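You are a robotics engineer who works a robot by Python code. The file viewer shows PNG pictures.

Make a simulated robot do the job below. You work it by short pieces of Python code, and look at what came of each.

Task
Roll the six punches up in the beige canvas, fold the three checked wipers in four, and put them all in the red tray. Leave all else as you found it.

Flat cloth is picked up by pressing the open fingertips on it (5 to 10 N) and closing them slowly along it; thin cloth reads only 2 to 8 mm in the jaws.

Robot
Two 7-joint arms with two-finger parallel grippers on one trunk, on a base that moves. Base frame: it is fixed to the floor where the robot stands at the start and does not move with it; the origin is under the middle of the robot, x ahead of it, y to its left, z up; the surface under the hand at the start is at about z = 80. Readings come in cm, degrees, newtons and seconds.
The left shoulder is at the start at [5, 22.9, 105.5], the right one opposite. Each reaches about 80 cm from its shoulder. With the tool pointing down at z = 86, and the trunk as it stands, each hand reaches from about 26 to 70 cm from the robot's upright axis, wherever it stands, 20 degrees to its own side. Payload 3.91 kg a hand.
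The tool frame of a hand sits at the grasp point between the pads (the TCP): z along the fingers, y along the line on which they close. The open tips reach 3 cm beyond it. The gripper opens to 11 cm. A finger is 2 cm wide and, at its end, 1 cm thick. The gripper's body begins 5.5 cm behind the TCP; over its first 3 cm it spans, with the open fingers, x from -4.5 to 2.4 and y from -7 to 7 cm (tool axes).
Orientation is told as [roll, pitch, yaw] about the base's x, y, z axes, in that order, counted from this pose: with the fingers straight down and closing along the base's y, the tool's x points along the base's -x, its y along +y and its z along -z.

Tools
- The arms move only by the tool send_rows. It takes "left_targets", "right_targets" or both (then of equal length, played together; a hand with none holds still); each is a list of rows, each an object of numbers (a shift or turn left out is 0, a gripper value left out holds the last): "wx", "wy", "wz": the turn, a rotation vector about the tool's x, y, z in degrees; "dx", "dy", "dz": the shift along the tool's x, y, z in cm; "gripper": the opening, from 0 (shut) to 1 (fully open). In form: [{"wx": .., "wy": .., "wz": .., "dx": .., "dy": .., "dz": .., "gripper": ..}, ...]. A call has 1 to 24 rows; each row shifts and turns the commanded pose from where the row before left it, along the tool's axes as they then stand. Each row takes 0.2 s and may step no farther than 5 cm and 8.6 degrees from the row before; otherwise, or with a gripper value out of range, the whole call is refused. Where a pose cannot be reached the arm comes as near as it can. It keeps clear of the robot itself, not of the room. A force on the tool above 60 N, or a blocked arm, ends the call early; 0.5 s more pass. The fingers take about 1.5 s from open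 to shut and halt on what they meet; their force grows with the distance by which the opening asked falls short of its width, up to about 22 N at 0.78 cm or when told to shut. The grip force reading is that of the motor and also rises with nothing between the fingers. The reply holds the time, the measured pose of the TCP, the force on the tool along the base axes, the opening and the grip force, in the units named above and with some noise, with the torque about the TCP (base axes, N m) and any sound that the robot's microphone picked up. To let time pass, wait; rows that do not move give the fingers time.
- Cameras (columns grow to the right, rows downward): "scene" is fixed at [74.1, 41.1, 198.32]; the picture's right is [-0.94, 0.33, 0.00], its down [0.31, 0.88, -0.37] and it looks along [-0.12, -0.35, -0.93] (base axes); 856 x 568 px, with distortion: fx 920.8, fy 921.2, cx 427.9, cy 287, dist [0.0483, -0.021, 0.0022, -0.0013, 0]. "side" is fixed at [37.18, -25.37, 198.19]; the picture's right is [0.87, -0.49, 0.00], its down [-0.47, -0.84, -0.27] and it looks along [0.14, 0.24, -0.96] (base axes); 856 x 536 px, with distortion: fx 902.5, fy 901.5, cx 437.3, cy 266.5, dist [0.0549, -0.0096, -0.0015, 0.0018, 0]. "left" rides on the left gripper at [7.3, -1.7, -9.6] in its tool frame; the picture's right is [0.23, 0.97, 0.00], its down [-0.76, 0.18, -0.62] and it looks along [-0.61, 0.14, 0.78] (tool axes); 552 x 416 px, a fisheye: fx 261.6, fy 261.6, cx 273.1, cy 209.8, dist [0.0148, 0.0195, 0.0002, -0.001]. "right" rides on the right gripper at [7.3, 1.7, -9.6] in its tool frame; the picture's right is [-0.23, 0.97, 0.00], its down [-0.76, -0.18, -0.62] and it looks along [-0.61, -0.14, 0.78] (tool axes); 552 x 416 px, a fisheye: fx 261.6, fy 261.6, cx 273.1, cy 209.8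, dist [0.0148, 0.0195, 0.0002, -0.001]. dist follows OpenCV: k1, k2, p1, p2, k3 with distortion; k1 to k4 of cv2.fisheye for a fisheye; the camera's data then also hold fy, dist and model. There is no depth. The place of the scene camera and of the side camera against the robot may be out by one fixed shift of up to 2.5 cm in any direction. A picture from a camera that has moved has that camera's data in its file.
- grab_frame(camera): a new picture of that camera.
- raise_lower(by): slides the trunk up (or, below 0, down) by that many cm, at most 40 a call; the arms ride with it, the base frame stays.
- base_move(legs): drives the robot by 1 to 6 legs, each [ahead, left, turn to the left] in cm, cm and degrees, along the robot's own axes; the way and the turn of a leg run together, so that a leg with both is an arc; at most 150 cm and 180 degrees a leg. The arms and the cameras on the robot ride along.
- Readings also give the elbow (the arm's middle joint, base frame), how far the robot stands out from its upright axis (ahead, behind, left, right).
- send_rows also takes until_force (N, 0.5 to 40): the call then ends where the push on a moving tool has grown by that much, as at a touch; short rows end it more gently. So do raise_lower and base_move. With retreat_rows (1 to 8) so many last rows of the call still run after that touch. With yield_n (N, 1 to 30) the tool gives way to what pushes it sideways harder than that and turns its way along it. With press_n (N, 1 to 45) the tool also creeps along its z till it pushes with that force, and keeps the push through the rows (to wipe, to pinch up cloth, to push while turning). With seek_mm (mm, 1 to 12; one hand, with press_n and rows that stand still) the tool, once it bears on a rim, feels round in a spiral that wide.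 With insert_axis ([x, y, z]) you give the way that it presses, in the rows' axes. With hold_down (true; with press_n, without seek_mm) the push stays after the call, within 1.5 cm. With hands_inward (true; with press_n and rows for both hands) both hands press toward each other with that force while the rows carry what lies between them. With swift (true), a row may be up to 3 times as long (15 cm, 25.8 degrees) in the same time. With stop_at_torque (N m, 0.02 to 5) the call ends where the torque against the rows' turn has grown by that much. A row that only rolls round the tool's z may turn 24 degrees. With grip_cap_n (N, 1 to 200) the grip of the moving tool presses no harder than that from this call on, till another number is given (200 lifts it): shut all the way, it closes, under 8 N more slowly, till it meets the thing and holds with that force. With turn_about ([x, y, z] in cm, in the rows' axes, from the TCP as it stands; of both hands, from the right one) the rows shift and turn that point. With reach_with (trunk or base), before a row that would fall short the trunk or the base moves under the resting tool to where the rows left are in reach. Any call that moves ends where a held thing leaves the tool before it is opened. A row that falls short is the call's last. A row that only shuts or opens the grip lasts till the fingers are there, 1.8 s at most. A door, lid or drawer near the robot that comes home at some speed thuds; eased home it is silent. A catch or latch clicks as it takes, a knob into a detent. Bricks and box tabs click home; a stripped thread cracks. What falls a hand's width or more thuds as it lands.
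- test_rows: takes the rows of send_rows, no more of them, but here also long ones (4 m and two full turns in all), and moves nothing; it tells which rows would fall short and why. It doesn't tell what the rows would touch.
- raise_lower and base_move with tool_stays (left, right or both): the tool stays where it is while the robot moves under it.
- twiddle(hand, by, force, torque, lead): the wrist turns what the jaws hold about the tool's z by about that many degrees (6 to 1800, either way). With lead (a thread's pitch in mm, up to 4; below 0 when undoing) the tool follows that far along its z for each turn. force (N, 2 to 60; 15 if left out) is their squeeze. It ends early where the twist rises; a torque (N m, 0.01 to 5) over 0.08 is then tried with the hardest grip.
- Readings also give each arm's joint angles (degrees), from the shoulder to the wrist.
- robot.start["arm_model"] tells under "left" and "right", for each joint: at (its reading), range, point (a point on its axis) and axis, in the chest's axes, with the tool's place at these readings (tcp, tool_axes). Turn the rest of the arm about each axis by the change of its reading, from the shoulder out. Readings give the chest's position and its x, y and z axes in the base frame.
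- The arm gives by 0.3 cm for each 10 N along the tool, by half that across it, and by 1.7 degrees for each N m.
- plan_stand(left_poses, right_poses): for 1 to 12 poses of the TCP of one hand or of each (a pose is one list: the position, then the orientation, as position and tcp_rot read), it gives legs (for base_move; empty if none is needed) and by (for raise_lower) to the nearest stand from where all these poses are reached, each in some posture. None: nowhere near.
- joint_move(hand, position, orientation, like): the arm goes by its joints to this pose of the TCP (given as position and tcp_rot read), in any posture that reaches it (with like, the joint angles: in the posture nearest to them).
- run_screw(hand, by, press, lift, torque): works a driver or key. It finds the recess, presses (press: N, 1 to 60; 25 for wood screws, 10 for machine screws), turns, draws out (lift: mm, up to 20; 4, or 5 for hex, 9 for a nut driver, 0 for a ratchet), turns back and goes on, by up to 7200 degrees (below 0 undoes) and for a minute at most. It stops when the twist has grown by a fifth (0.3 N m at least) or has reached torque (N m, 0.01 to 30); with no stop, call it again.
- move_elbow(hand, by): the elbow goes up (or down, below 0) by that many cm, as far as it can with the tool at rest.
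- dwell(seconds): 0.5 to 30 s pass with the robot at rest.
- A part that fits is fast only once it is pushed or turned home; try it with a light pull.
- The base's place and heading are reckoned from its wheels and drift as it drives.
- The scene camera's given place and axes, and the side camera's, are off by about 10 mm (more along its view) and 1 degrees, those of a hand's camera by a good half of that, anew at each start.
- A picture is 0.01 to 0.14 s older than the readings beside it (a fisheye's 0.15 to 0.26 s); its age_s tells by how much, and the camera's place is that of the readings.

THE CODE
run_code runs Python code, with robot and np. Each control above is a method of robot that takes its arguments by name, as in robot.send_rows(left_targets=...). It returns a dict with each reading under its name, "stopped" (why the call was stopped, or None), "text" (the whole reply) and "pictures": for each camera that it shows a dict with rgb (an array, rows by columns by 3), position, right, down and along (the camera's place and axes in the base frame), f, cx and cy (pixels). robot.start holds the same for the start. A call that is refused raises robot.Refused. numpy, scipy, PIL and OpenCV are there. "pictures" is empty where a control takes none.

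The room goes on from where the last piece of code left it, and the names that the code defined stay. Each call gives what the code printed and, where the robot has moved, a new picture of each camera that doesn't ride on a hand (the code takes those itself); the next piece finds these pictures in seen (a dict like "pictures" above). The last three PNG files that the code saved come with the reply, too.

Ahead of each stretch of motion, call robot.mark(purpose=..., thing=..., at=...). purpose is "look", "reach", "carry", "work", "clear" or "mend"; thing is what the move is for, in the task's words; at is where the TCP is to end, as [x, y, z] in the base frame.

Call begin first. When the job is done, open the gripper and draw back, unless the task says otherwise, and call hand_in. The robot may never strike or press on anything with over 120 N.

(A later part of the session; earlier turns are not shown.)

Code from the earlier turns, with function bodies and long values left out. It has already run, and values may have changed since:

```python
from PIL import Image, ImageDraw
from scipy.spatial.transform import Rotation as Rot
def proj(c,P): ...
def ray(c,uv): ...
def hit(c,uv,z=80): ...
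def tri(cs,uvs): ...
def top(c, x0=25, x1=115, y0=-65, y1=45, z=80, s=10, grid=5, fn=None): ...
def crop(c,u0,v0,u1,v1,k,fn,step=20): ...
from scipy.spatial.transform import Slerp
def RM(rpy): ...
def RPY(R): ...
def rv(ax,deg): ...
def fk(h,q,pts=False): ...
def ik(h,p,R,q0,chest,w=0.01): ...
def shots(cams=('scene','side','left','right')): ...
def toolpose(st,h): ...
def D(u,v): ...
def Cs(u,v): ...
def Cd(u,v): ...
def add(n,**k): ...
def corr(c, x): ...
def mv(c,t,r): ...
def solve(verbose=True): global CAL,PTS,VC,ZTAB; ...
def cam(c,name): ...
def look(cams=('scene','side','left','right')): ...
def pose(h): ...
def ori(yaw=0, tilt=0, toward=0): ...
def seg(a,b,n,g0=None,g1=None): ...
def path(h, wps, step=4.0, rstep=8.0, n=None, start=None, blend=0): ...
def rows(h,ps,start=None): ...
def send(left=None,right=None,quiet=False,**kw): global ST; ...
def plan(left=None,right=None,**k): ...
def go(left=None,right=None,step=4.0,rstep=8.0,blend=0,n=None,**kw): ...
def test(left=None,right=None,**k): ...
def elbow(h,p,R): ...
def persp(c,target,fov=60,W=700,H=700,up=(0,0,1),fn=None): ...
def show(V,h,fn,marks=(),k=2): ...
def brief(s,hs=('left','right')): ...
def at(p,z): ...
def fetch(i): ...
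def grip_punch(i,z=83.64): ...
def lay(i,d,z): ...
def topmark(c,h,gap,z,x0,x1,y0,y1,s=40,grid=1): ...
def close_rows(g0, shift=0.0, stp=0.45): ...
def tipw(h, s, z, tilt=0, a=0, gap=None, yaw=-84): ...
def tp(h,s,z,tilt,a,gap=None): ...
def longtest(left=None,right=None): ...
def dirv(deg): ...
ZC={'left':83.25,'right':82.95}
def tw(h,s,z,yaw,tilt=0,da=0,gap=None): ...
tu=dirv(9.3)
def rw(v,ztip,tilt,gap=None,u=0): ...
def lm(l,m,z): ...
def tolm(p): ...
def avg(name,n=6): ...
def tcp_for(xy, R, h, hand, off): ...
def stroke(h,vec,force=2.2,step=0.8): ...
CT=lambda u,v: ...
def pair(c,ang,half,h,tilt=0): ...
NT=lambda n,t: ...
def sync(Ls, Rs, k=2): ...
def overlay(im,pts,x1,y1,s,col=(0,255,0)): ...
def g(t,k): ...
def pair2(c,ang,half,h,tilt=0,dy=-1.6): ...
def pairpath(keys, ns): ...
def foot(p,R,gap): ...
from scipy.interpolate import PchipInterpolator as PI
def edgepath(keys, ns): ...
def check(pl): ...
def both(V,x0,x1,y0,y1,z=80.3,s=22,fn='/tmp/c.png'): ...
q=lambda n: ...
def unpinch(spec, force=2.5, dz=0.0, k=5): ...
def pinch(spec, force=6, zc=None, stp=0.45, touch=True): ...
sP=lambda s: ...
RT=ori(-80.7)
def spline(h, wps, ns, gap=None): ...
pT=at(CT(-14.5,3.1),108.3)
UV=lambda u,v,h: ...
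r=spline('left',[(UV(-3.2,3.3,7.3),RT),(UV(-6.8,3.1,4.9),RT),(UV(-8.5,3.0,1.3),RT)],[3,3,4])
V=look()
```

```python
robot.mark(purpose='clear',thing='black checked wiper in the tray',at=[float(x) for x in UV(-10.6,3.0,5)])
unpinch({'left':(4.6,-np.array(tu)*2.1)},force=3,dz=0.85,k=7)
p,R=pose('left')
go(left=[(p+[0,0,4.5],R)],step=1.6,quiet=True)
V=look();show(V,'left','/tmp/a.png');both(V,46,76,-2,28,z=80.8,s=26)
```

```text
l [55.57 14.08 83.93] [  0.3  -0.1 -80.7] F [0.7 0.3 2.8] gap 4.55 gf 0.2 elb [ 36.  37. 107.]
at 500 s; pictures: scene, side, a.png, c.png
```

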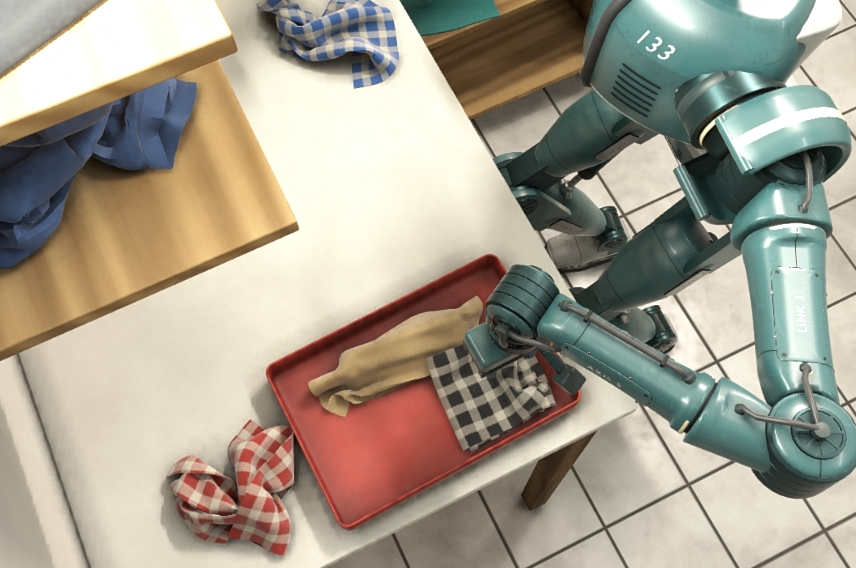

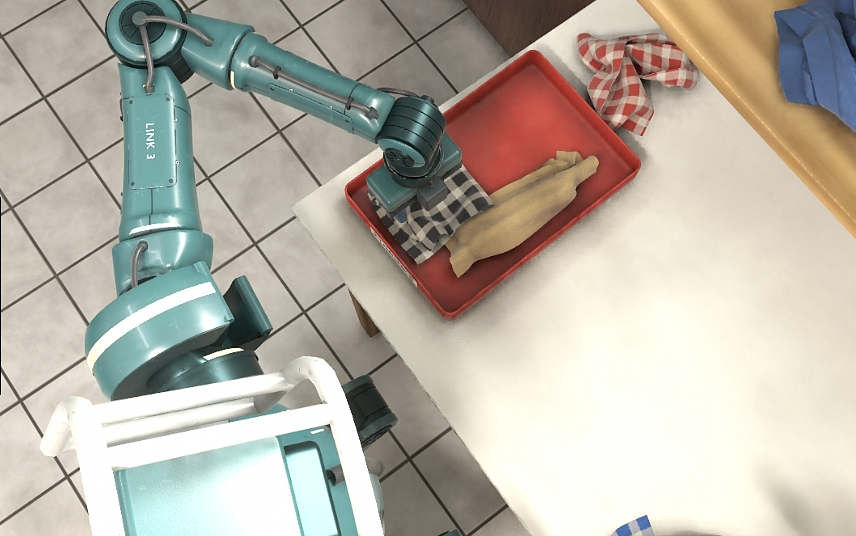

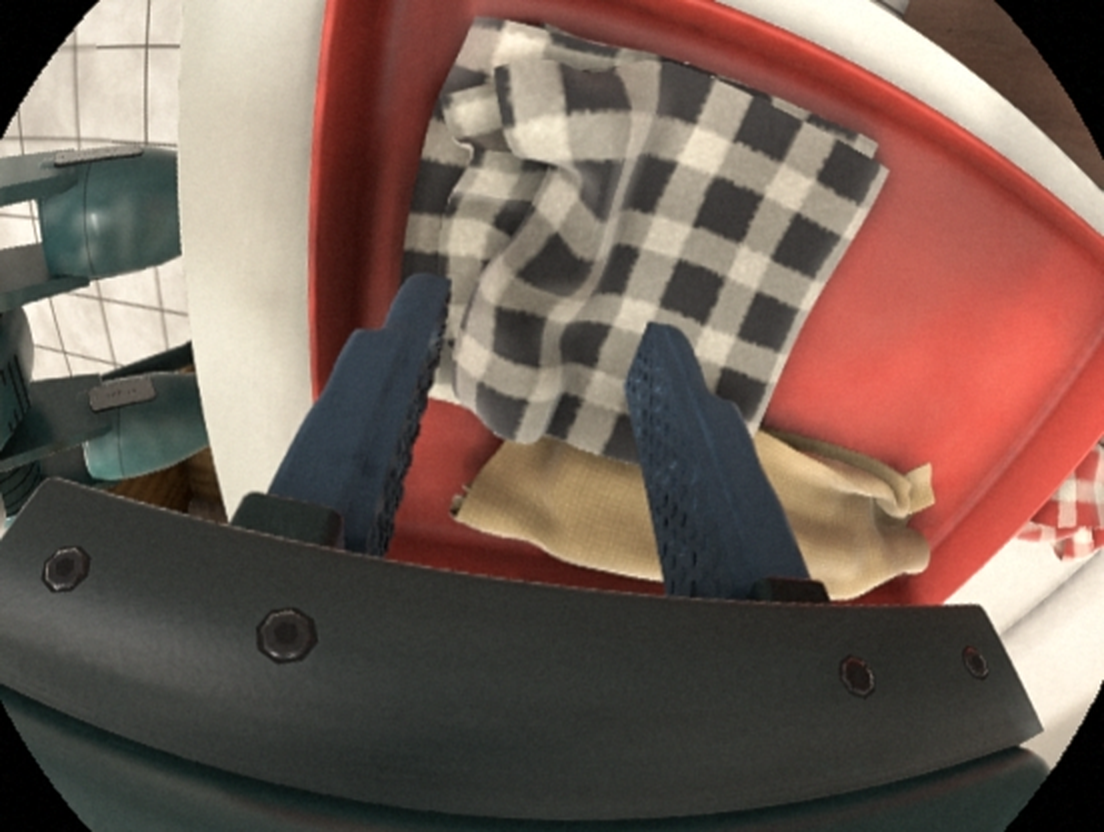

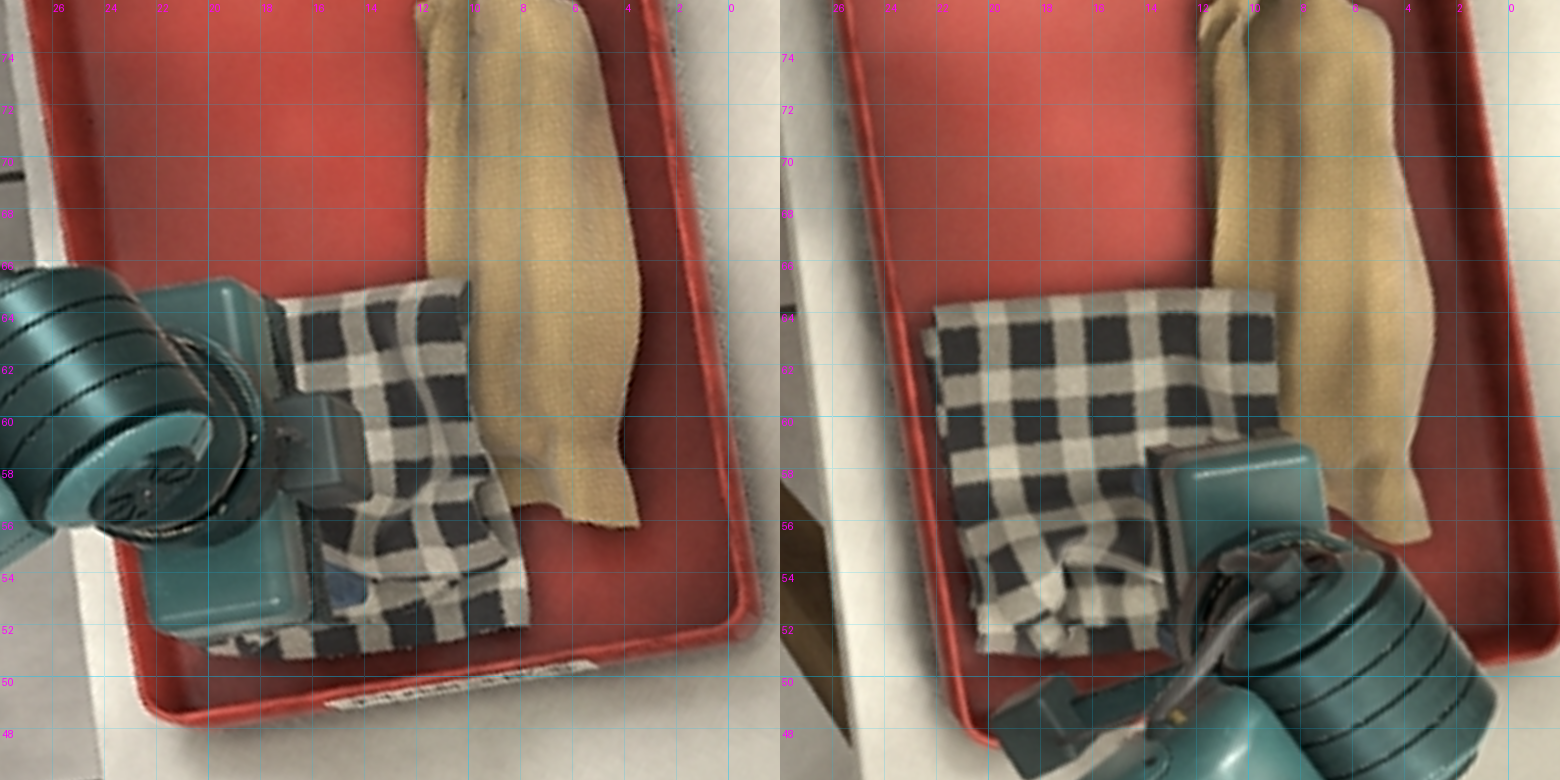

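```python
Lc=avg('left',4);p,R=pose('left')
im=overlay(top(Lc,x0=48,x1=67,y0=5,y1=24,z=81.2,s=48,grid=1),foot(p,R,4.55),67,24,48,(255,0,0))
Image.fromarray(im).save('/tmp/a.png');crop(Lc,180,0,460,240,4,'/tmp/b.png')
```

```text
at 500 s; pictures: a.png, b.png
```

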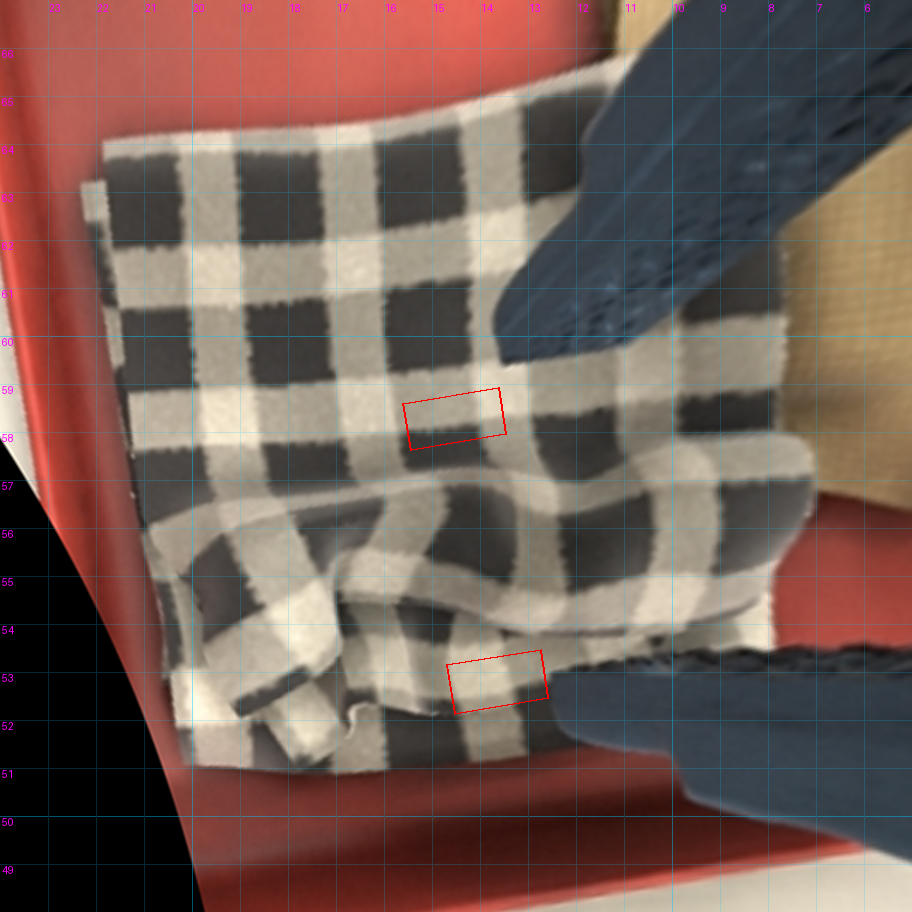

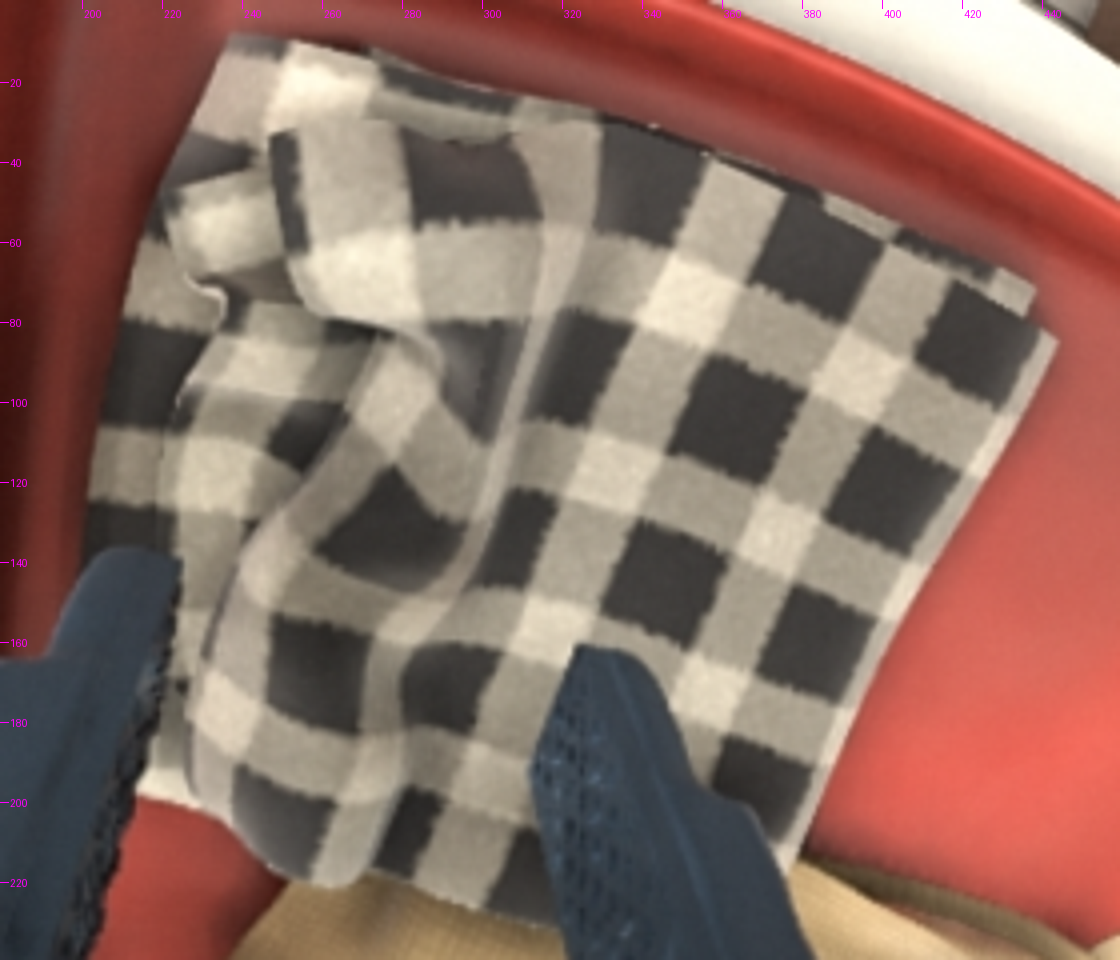

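```python
cS=np.array([58.7,15.3])
robot.mark(purpose='work',thing='black checked wiper: smooth the top layer',at=[56.2,14.9,83.9])
go(left=[(at(cS,86.6),RT,1.3),(at(cS,84.2),RT,1.3)],step=1.3,blend=0.5,quiet=True)
send(left=[{},{}],press_n=2.5,quiet=True)
d=pose('left')[1].T@(-np.array(tu))
gs=np.linspace(1.3,6.4,9)
send(left=[{'gripper':float(b/11),'dx':float(d[0]*(b-a)/2),'dy':float(d[1]*(b-a)/2)} for a,b in zip(gs[:-1],gs[1:])]+[{}],press_n=2.5)
p,R=pose('left')
robot.mark(purpose='clear',thing='black checked wiper in the tray',at=[float(x) for x in p+[0,0,6]])
go(left=[(p+[0,0,6],R)],step=2,quiet=True)
V=look();show(V,'left','/tmp/a.png');both(V,46,76,-2,28,z=80.8,s=26)
```

```text
l [56.18 14.9  83.94] [  0.1   0.2 -80.7] F [1.2 0.1 2.9] gap 6.33 gf 0.1 elb [ 36.  37. 107.]
at 506 s; pictures: scene, side, a.png, c.png
```

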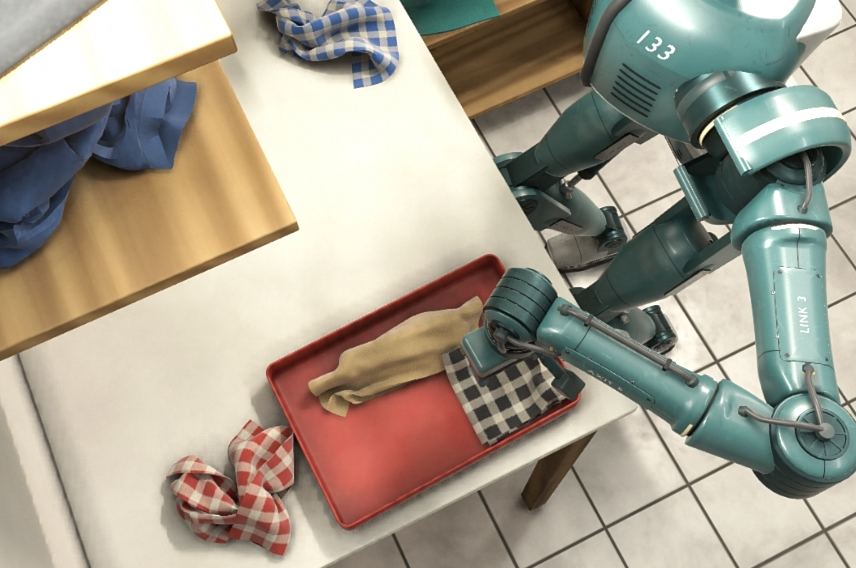

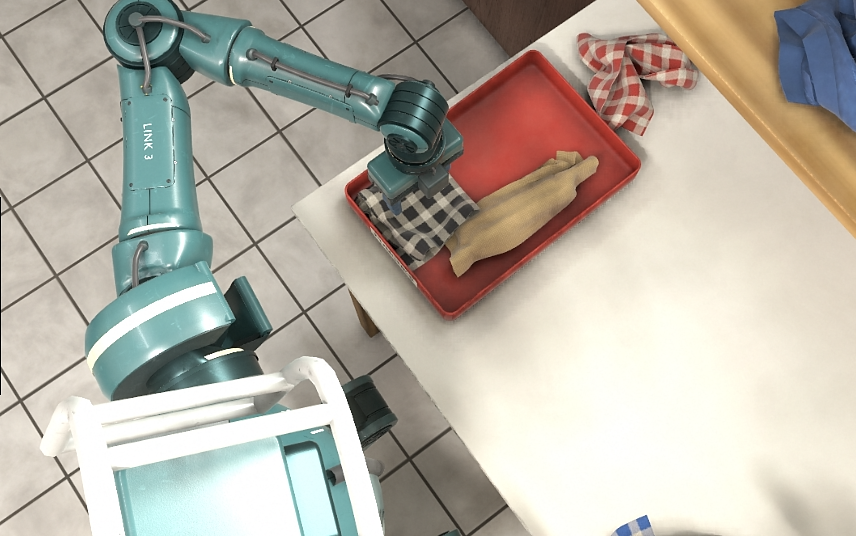

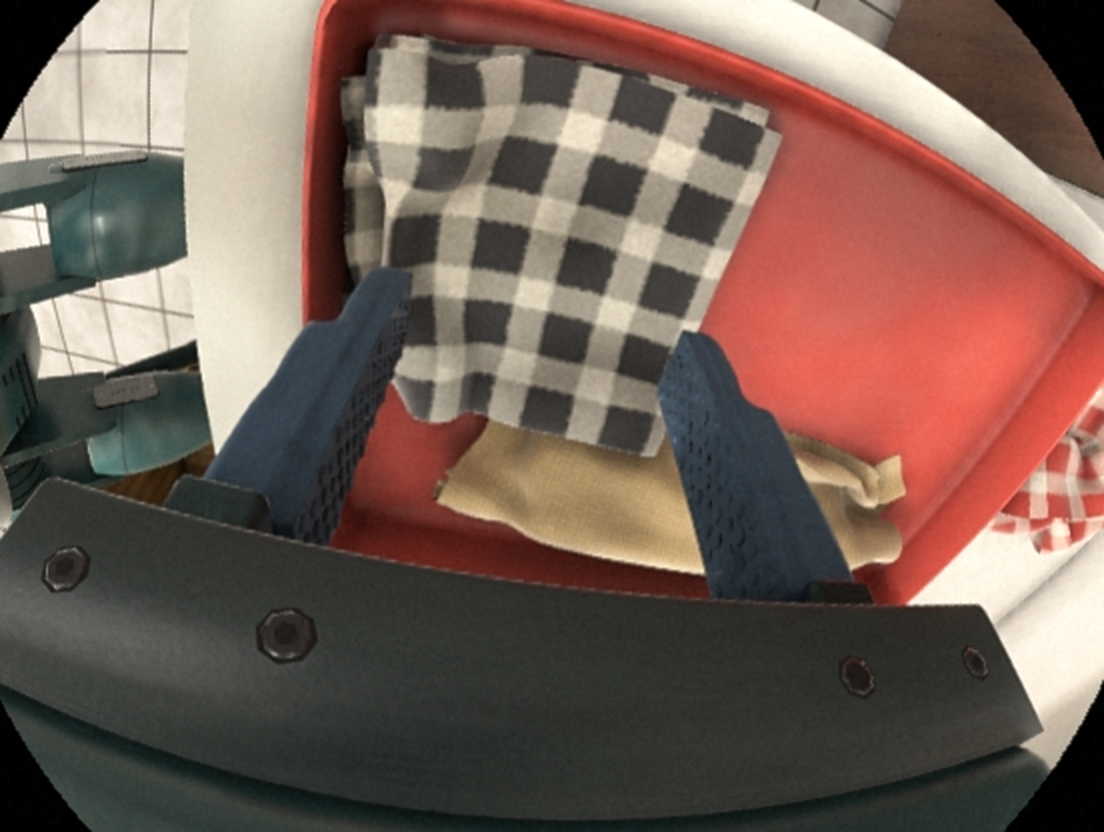

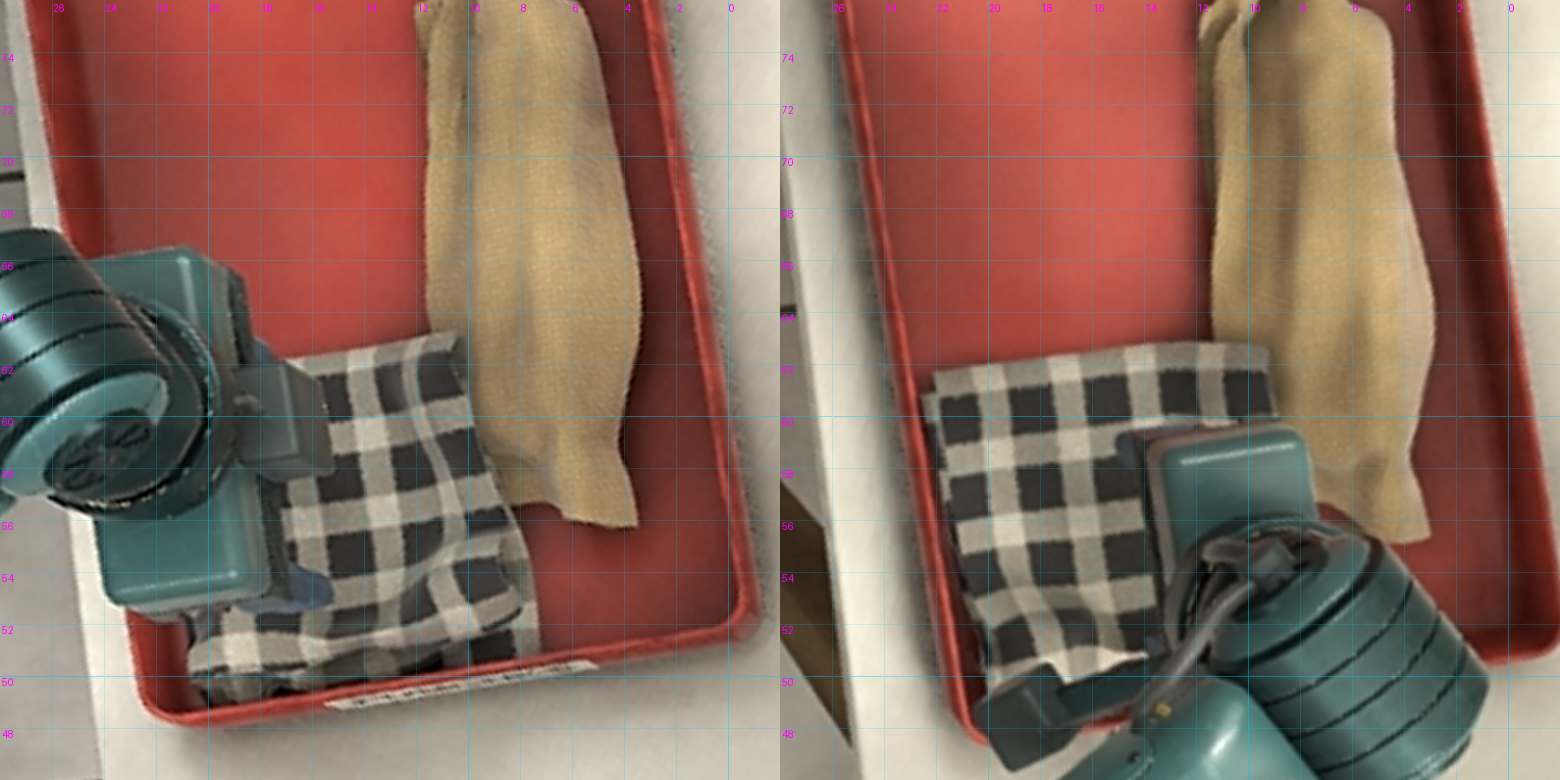

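```python
Rc=avg('right',4)
B2=hit(Rc,[(563/2,285/2)],79.9)[0][:2];print(B2)
cB=B2+3.0*dirv(84)[:2];RB=ori(-96)
im=overlay(top(Rc,x0=48,x1=74,y0=-60,y1=-40,z=79.9,s=36,grid=2),foot(at(cB,82.9),RB,3.2),74,-40,36,(255,0,0))
Image.fromarray(im).save('/tmp/a.png')
```

```text
[ 56.5  -52.97]
at 506 s; pictures: a.png
```

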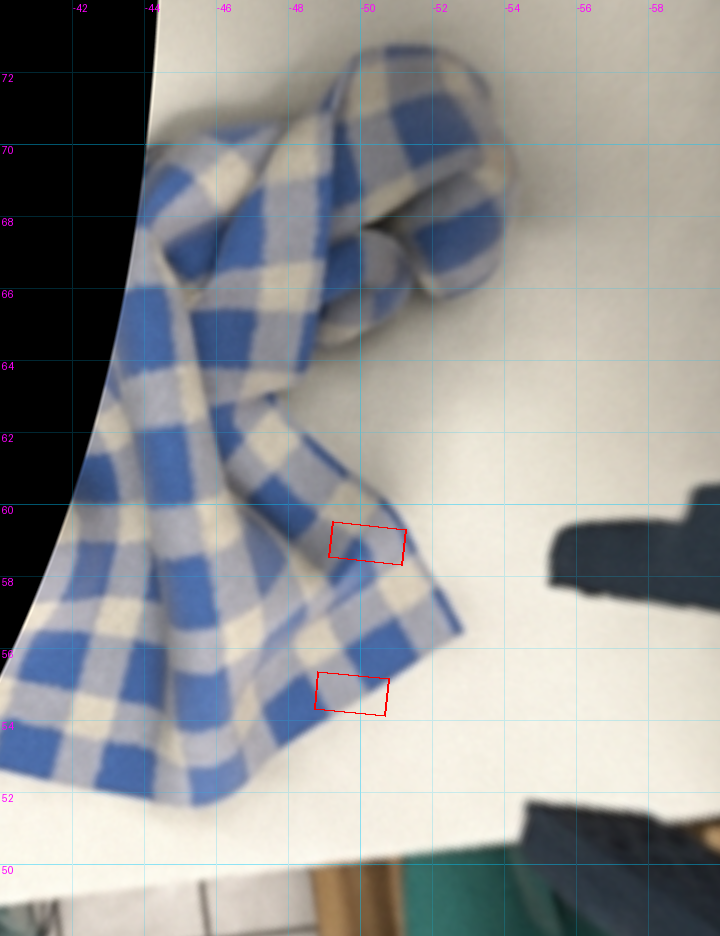

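```python
B1=np.array([61.5,-34.0]);cB1=B1+3.0*dirv(-143)[:2];cB2=B2+3.1*dirv(78)[:2]
pl_,Rl=pose('left')
for tl,tr in((12,0),(18,0),(18,10),(24,10),(24,18)):
    R1=ori(-143,tl,-143);p1=tcp_for(cB1,R1,0.15,'left',(0.6,0,3))
    R2=ori(-102,tr,78);p2=tcp_for(cB2,R2,0.0,'right',(-0.6 if tr else 0,0,3))
    a=path('left',[(np.array([61,-20,93.0]),R1),(p1-R1[:,2]*5,R1),(p1,R1)],step=12,rstep=30,n=8)
    b=path('right',[(p2-R2[:,2]*5,R2),(p2,R2)],step=12,rstep=30,n=len(a))
    print(tl,tr,p1.round(1),p2.round(1),robot.test_rows(left_targets=rows('left',a),right_targets=rows('right',b))['text'][:200])
```

```text
12 0 [ 59.1 -35.8  83.5] [ 57.1 -49.9  82.9] every row is in reach
18 0 [ 59.4 -35.6  83.5] [ 57.1 -49.9  82.9] every row is in reach
18 10 [ 59.4 -35.6  83.5] [ 57.2 -49.9  83. ] every row is in reach
24 10 [ 59.6 -35.4  83.4] [ 57.2 -49.9  83. ] every row is in reach
24 18 [ 59.6 -35.4  83.4] [ 57.1 -50.3  82.9] every row is in reach
at 506 s; pictures: scene, side
```

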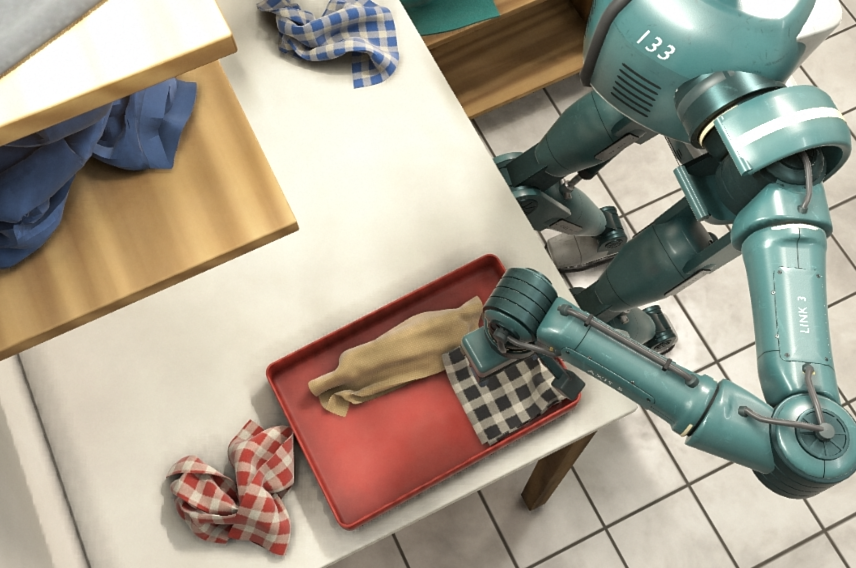

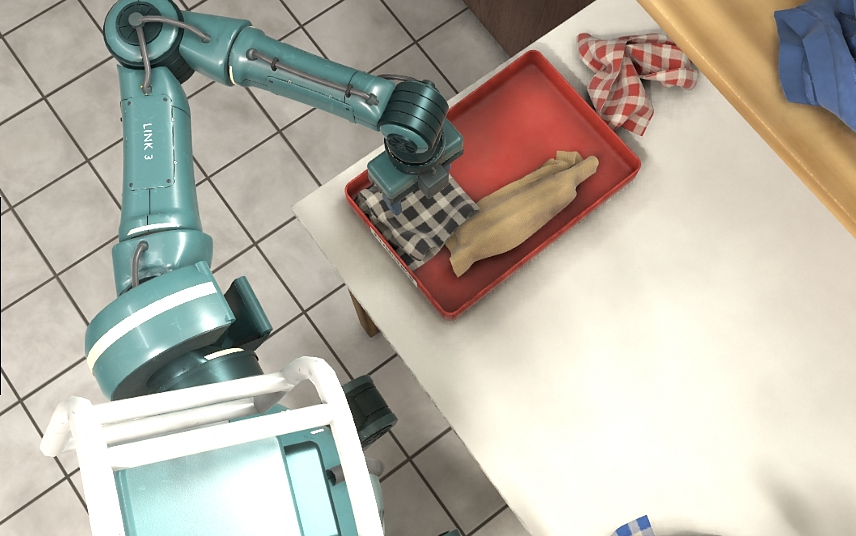

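```python
R1=ori(-143,16,-143);p1=tcp_for(cB1,R1,0.15,'left',(0.6,0,3))
R2=ori(-102,8,78);p2=tcp_for(cB2,R2,0.0,'right',(-0.6,0,3))
a=spline('left',[(np.array([58,2,93.0]),ori(-95)),(np.array([62,-22,92.0]),ori(-130,10,-143)),(p1-R1[:,2]*4.5+[0.8,0.6,0],R1)],[4,7,5],gap=3.0)
b=spline('right',[(p2-R2[:,2]*3.5,R2)],[8],gap=3.2)
pl={'left':a,'right':b+[{}]*(len(a)-len(b))}
if check(pl):
    robot.mark(purpose='reach',thing='two corners of the blue checked wiper',at=[float(x) for x in p1])
    send(**pl)
Lc=avg('left',3);Rc=avg('right',3);show({'l':Lc},'l','/tmp/b.png')
a=overlay(top(Lc,x0=50,x1=68,y0=-46,y1=-28,z=80.3,s=40,grid=1),foot(p1,R1,3.0),68,-28,40,(255,0,0))
b=overlay(top(Rc,x0=48,x1=66,y0=-58,y1=-40,z=79.9,s=40,grid=1),foot(p2,R2,3.2),66,-40,40,(255,0,0))
Image.fromarray(np.hstack([a,b])).save('/tmp/a.png')
```

```text
every row is in reach
  l [ 61.23 -34.31  87.79] [  -0.3  -16.1 -142.7] F [0.4 0.  0.4] gap 3.0 gf 0.1 elb [ 52.  -4. 106.]
  r [ 57.08 -50.24  86.39] [   0.3    7.7 -102.1] F [-0.3  0.3 -0.1] gap 3.18 gf 0.1 elb [ 31. -68. 106.]
at 510 s; pictures: scene, side, b.png, a.png
```

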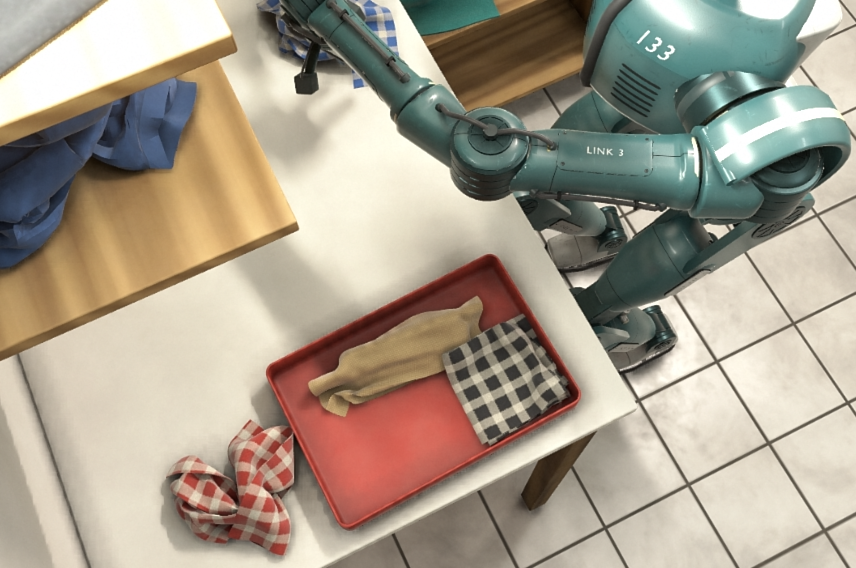

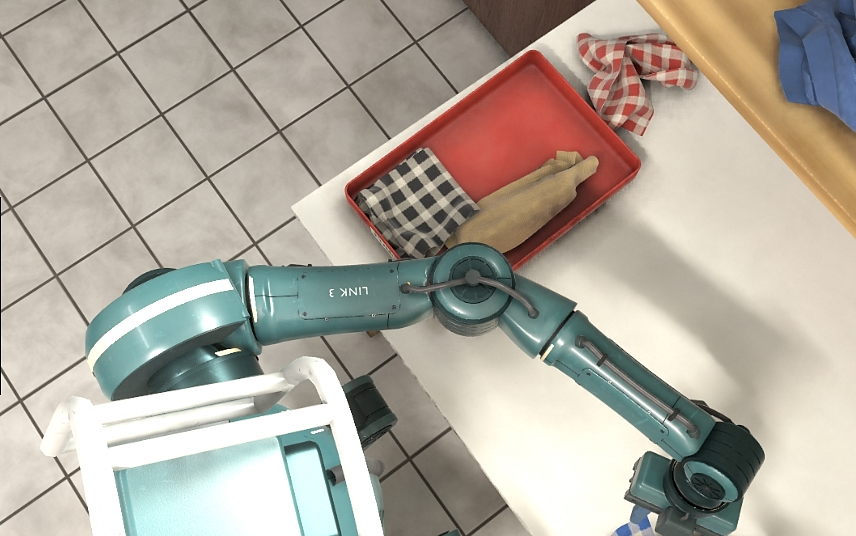

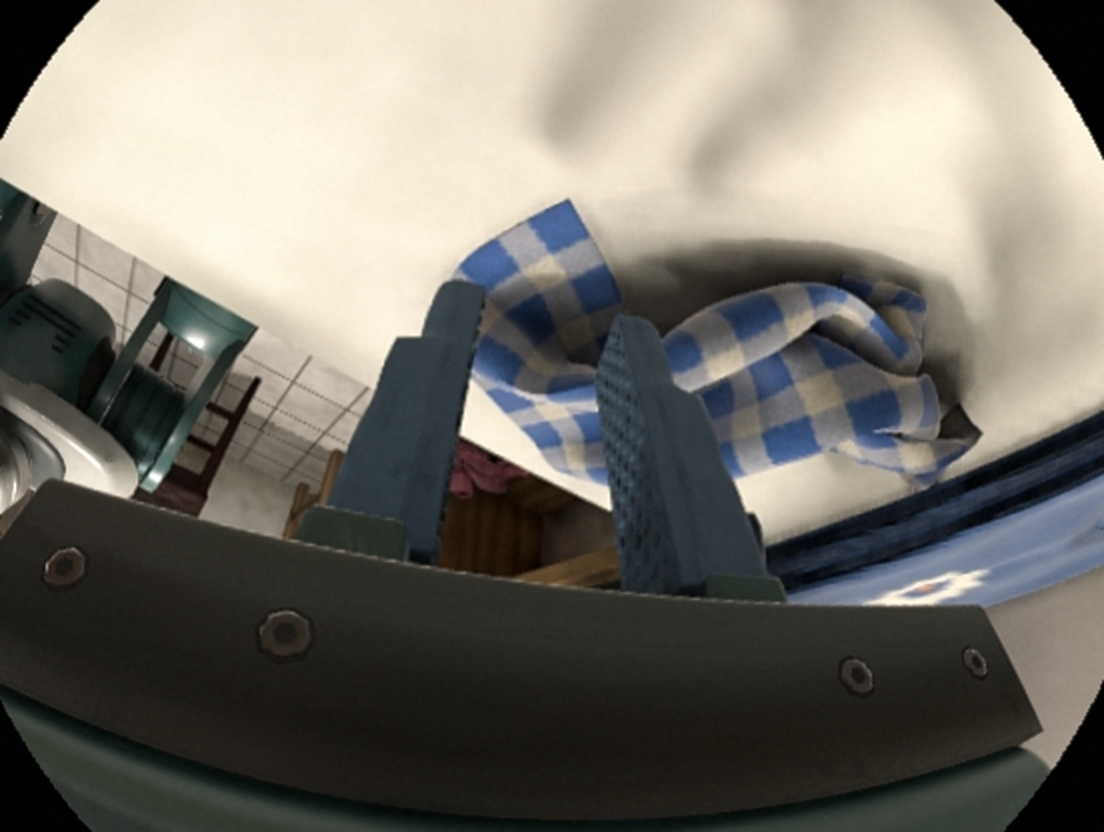

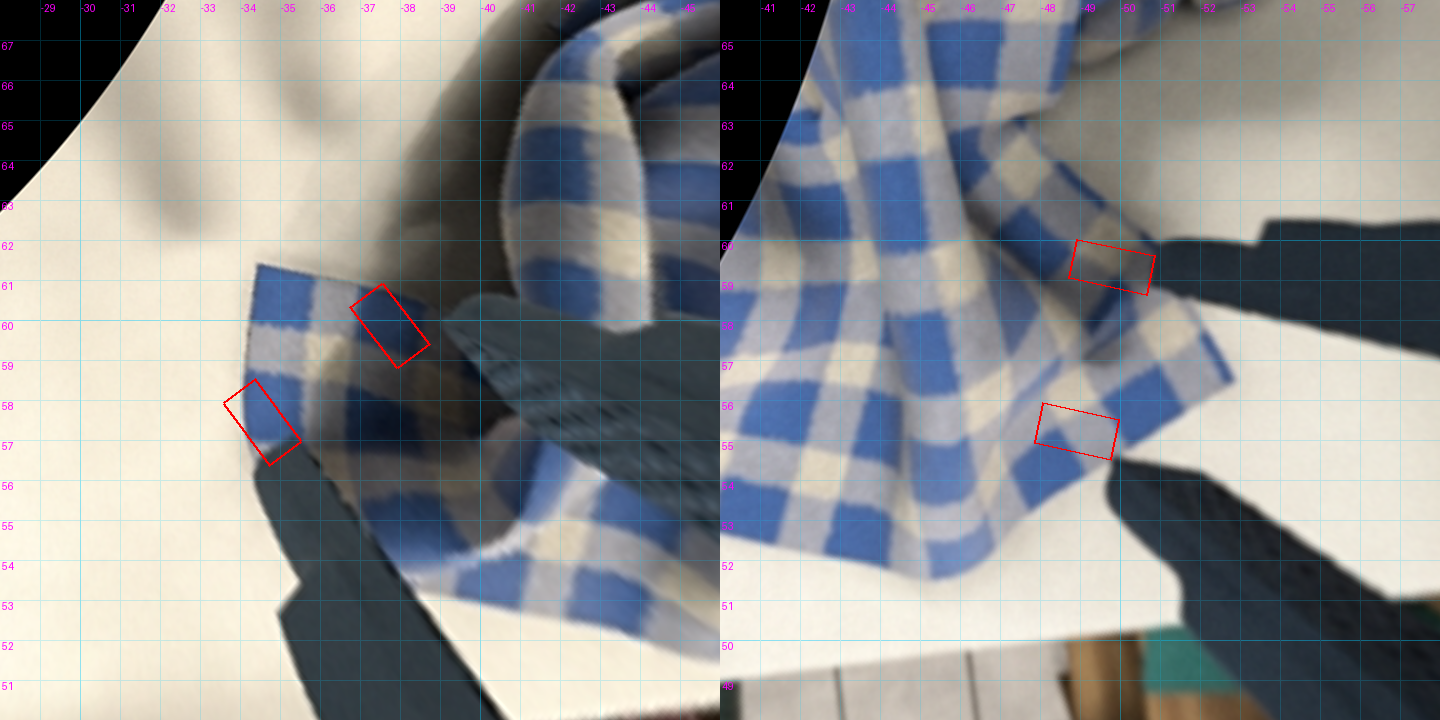

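```python
def pinch(spec,force=6,zc=None,stp=0.45,touch=True):
    # spec: hand -> (xy of TCP, R, gap, shift vector in the base frame while closing)
    if touch:
        w={h:[(at(s[0],(zc or ZC)[h]+0.25),s[1])] for h,s in spec.items()}
        go(**w,step=0.7,until_force=5,quiet=True)
    send(**{h:[{}]*2 for h in spec},press_n=force,quiet=True)
    rs={}
    for h,(p,R,g0,sh) in spec.items():
        d=R.T@np.array(sh,float);gs=list(np.linspace(g0,1.0,max(2,int(round((g0-1.0)/stp))+1))[1:]);r=[];g=g0;tot=g0-0.25
        gs[-1]=1.0
        if len(gs)>1 and gs[-2]<1.35: gs[-2]=1.35
        for x in gs: r.append({'gripper':float(x/11),'dx':float(d[0]*(g-x)/tot),'dy':float(d[1]*(g-x)/tot)});g=x
        e_={'dx':float(d[0]*(g-.25)/tot/2),'dy':float(d[1]*(g-.25)/tot/2)}
        rs[h]=r+[dict(e_,gripper=0.0),e_,{},{}]
    n=max(len(v) for v in rs.values());rs={h:[{}]*(n-len(v))+v for h,v in rs.items()}
    send(**rs,press_n=force)
p1b=p1+[0,-0.25,0];p2b=p2-dirv(78)*0.55
go(left=[(p1b-R1[:,2]*1.5+[0.3,0.25,0],R1)],right=[(p2b-R2[:,2]*1.5,R2)],step=1.7,quiet=True)
pinch({'left':(p1b[:2],R1,3.0,[0,0,0]),'right':(p2b[:2],R2,3.2,[0,0,0])},force=6,zc={'left':p1b[2],'right':p2b[2]})
V=look();show(V,'left','/tmp/a.png');show(V,'right','/tmp/b.png')
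```

```text
l [ 59.08 -36.03  83.45] [   0.2  -16.1 -142.9] F [0.2 0.1 6.1] gap 0.3 gf 6.0 elb [ 52.  -5. 103.]
  r [ 57.08 -50.19  83.01] [   0.2    8.2 -102.3] F [-1.1  1.2  6. ] gap 0.0 gf 1.1 elb [ 31. -68. 105.]
at 520 s; pictures: scene, side, a.png, b.png
```

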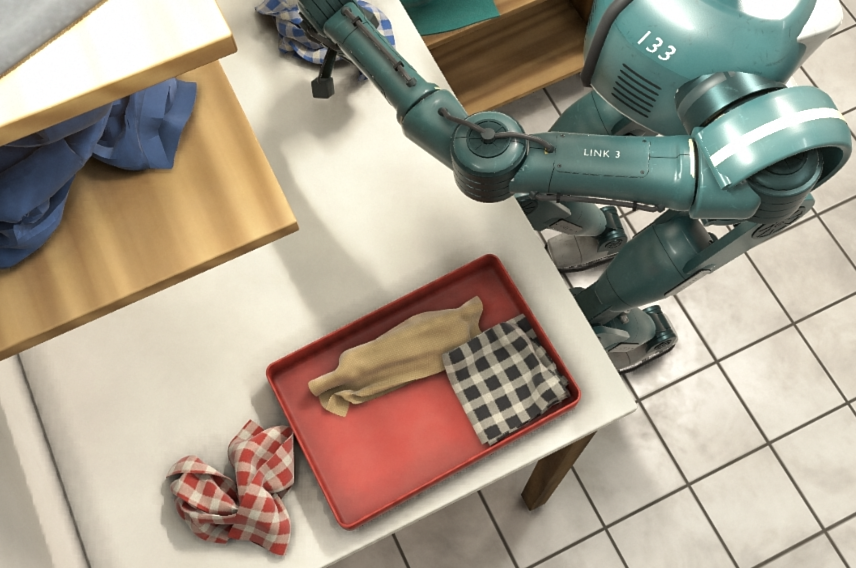

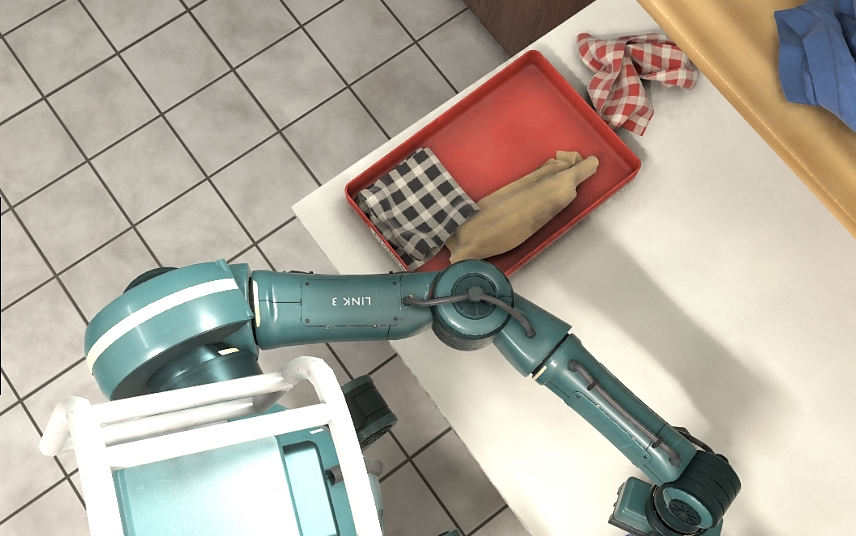

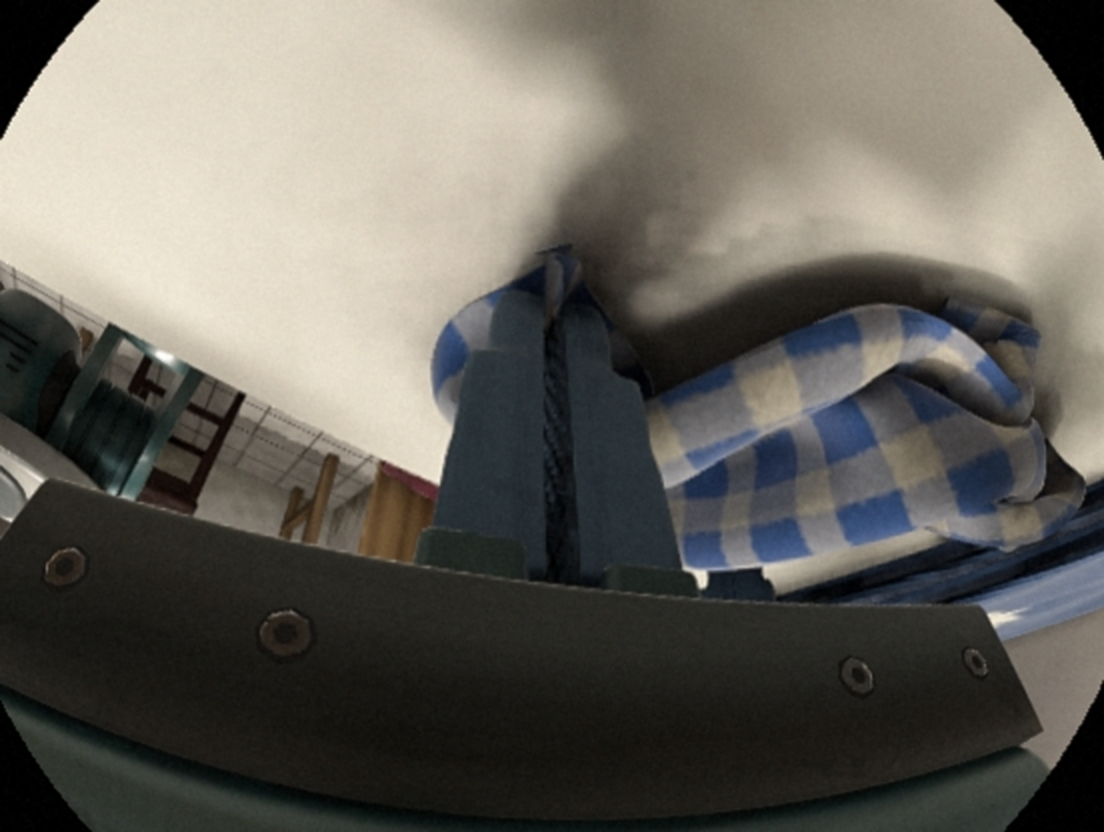

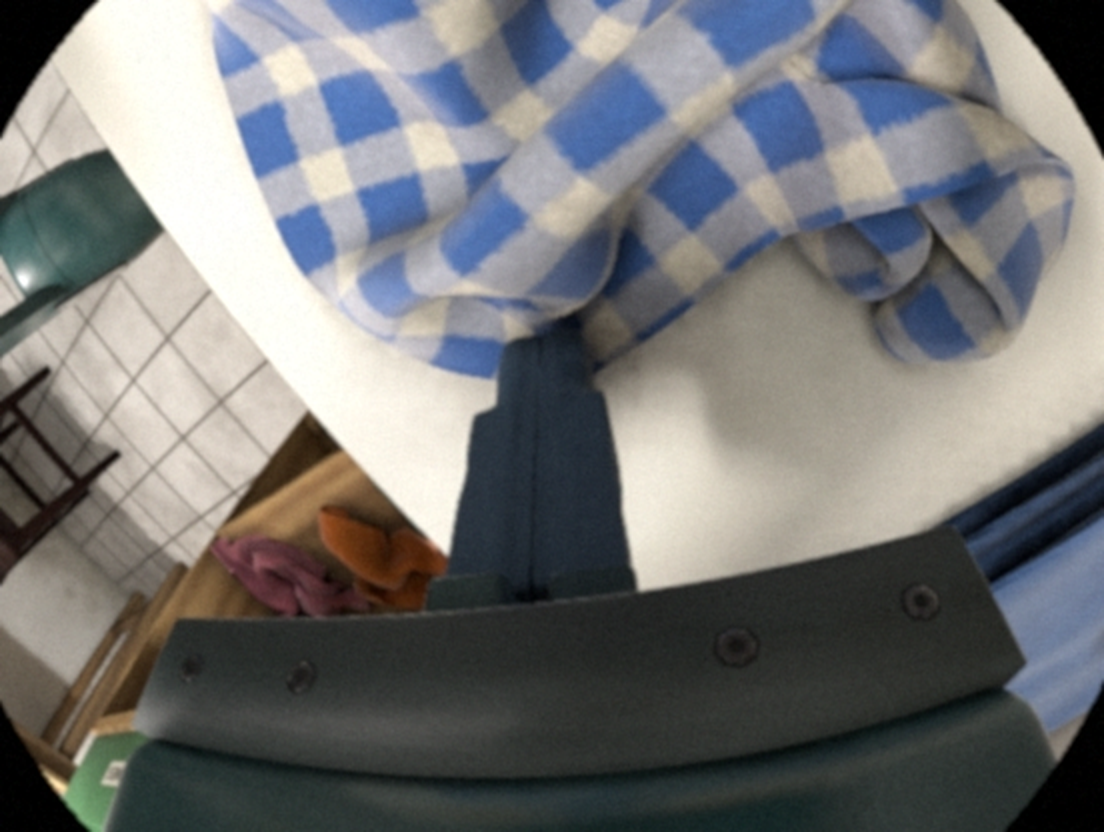

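```python
def pinch(spec,force=6,zc=None,stp=0.45,touch=True):
    # spec: hand -> (xy of TCP, R, gap, shift vector in the base frame while closing)
    if touch:
        w={h:[(at(s[0],(zc or ZC)[h]+0.25),s[1])] for h,s in spec.items()}
        go(**w,step=0.7,until_force=5,quiet=True)
    send(**{h:[{}]*2 for h in spec},press_n=force,quiet=True)
    rs={}
    for h,(p,R,g0,sh) in spec.items():
        d=R.T@np.array(sh,float);gs=list(np.arange(g0-stp,1.25,-stp));r=[];g=g0;tot=g0-0.25
        for x in gs: r.append({'gripper':float(x/11),'dx':float(d[0]*(g-x)/tot),'dy':float(d[1]*(g-x)/tot)});g=x
        e_={'dx':float(d[0]*(g-.25)/tot/2),'dy':float(d[1]*(g-.25)/tot/2)}
        rs[h]=r+[dict(e_,gripper=0.0),e_,{},{}]
    send(**rs,press_n=force)
robot.mark(purpose='mend',thing='missed corner of the blue checked wiper',at=[57.0,-50.5,86.0])
pr_,Rr=pose('right');R2=ori(-102)
send(left=[{'gripper':0.083},{},{'gripper':0.0},{}],right=rows('right',path('right',[(pr_+[0,-0.1,1.2],Rr),(pr_+[0,-0.8,3.2],R2,3.4)],step=1.1,n=4)))
Rc=avg('right',3);show({'r':Rc},'r','/tmp/b.png')
b=top(Rc,x0=48,x1=66,y0=-58,y1=-40,z=79.9,s=45,grid=1)
Image.fromarray(b).save('/tmp/a.png')
```

```text
l [ 59.21 -36.02  83.46] [   0.1  -16.1 -142.9] F [-0.2 -0.1  2.6] gap 0.26 gf 8.8 elb [ 52.  -5. 103.]
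  r [ 57.08 -50.99  85.87] [  -0.1   -0.4 -102.1] F [-0.3  0.4 -0.1] gap 3.4 gf 0.1 elb [ 32. -68. 106.]
at 523 s; pictures: scene, side, b.png, a.png
```

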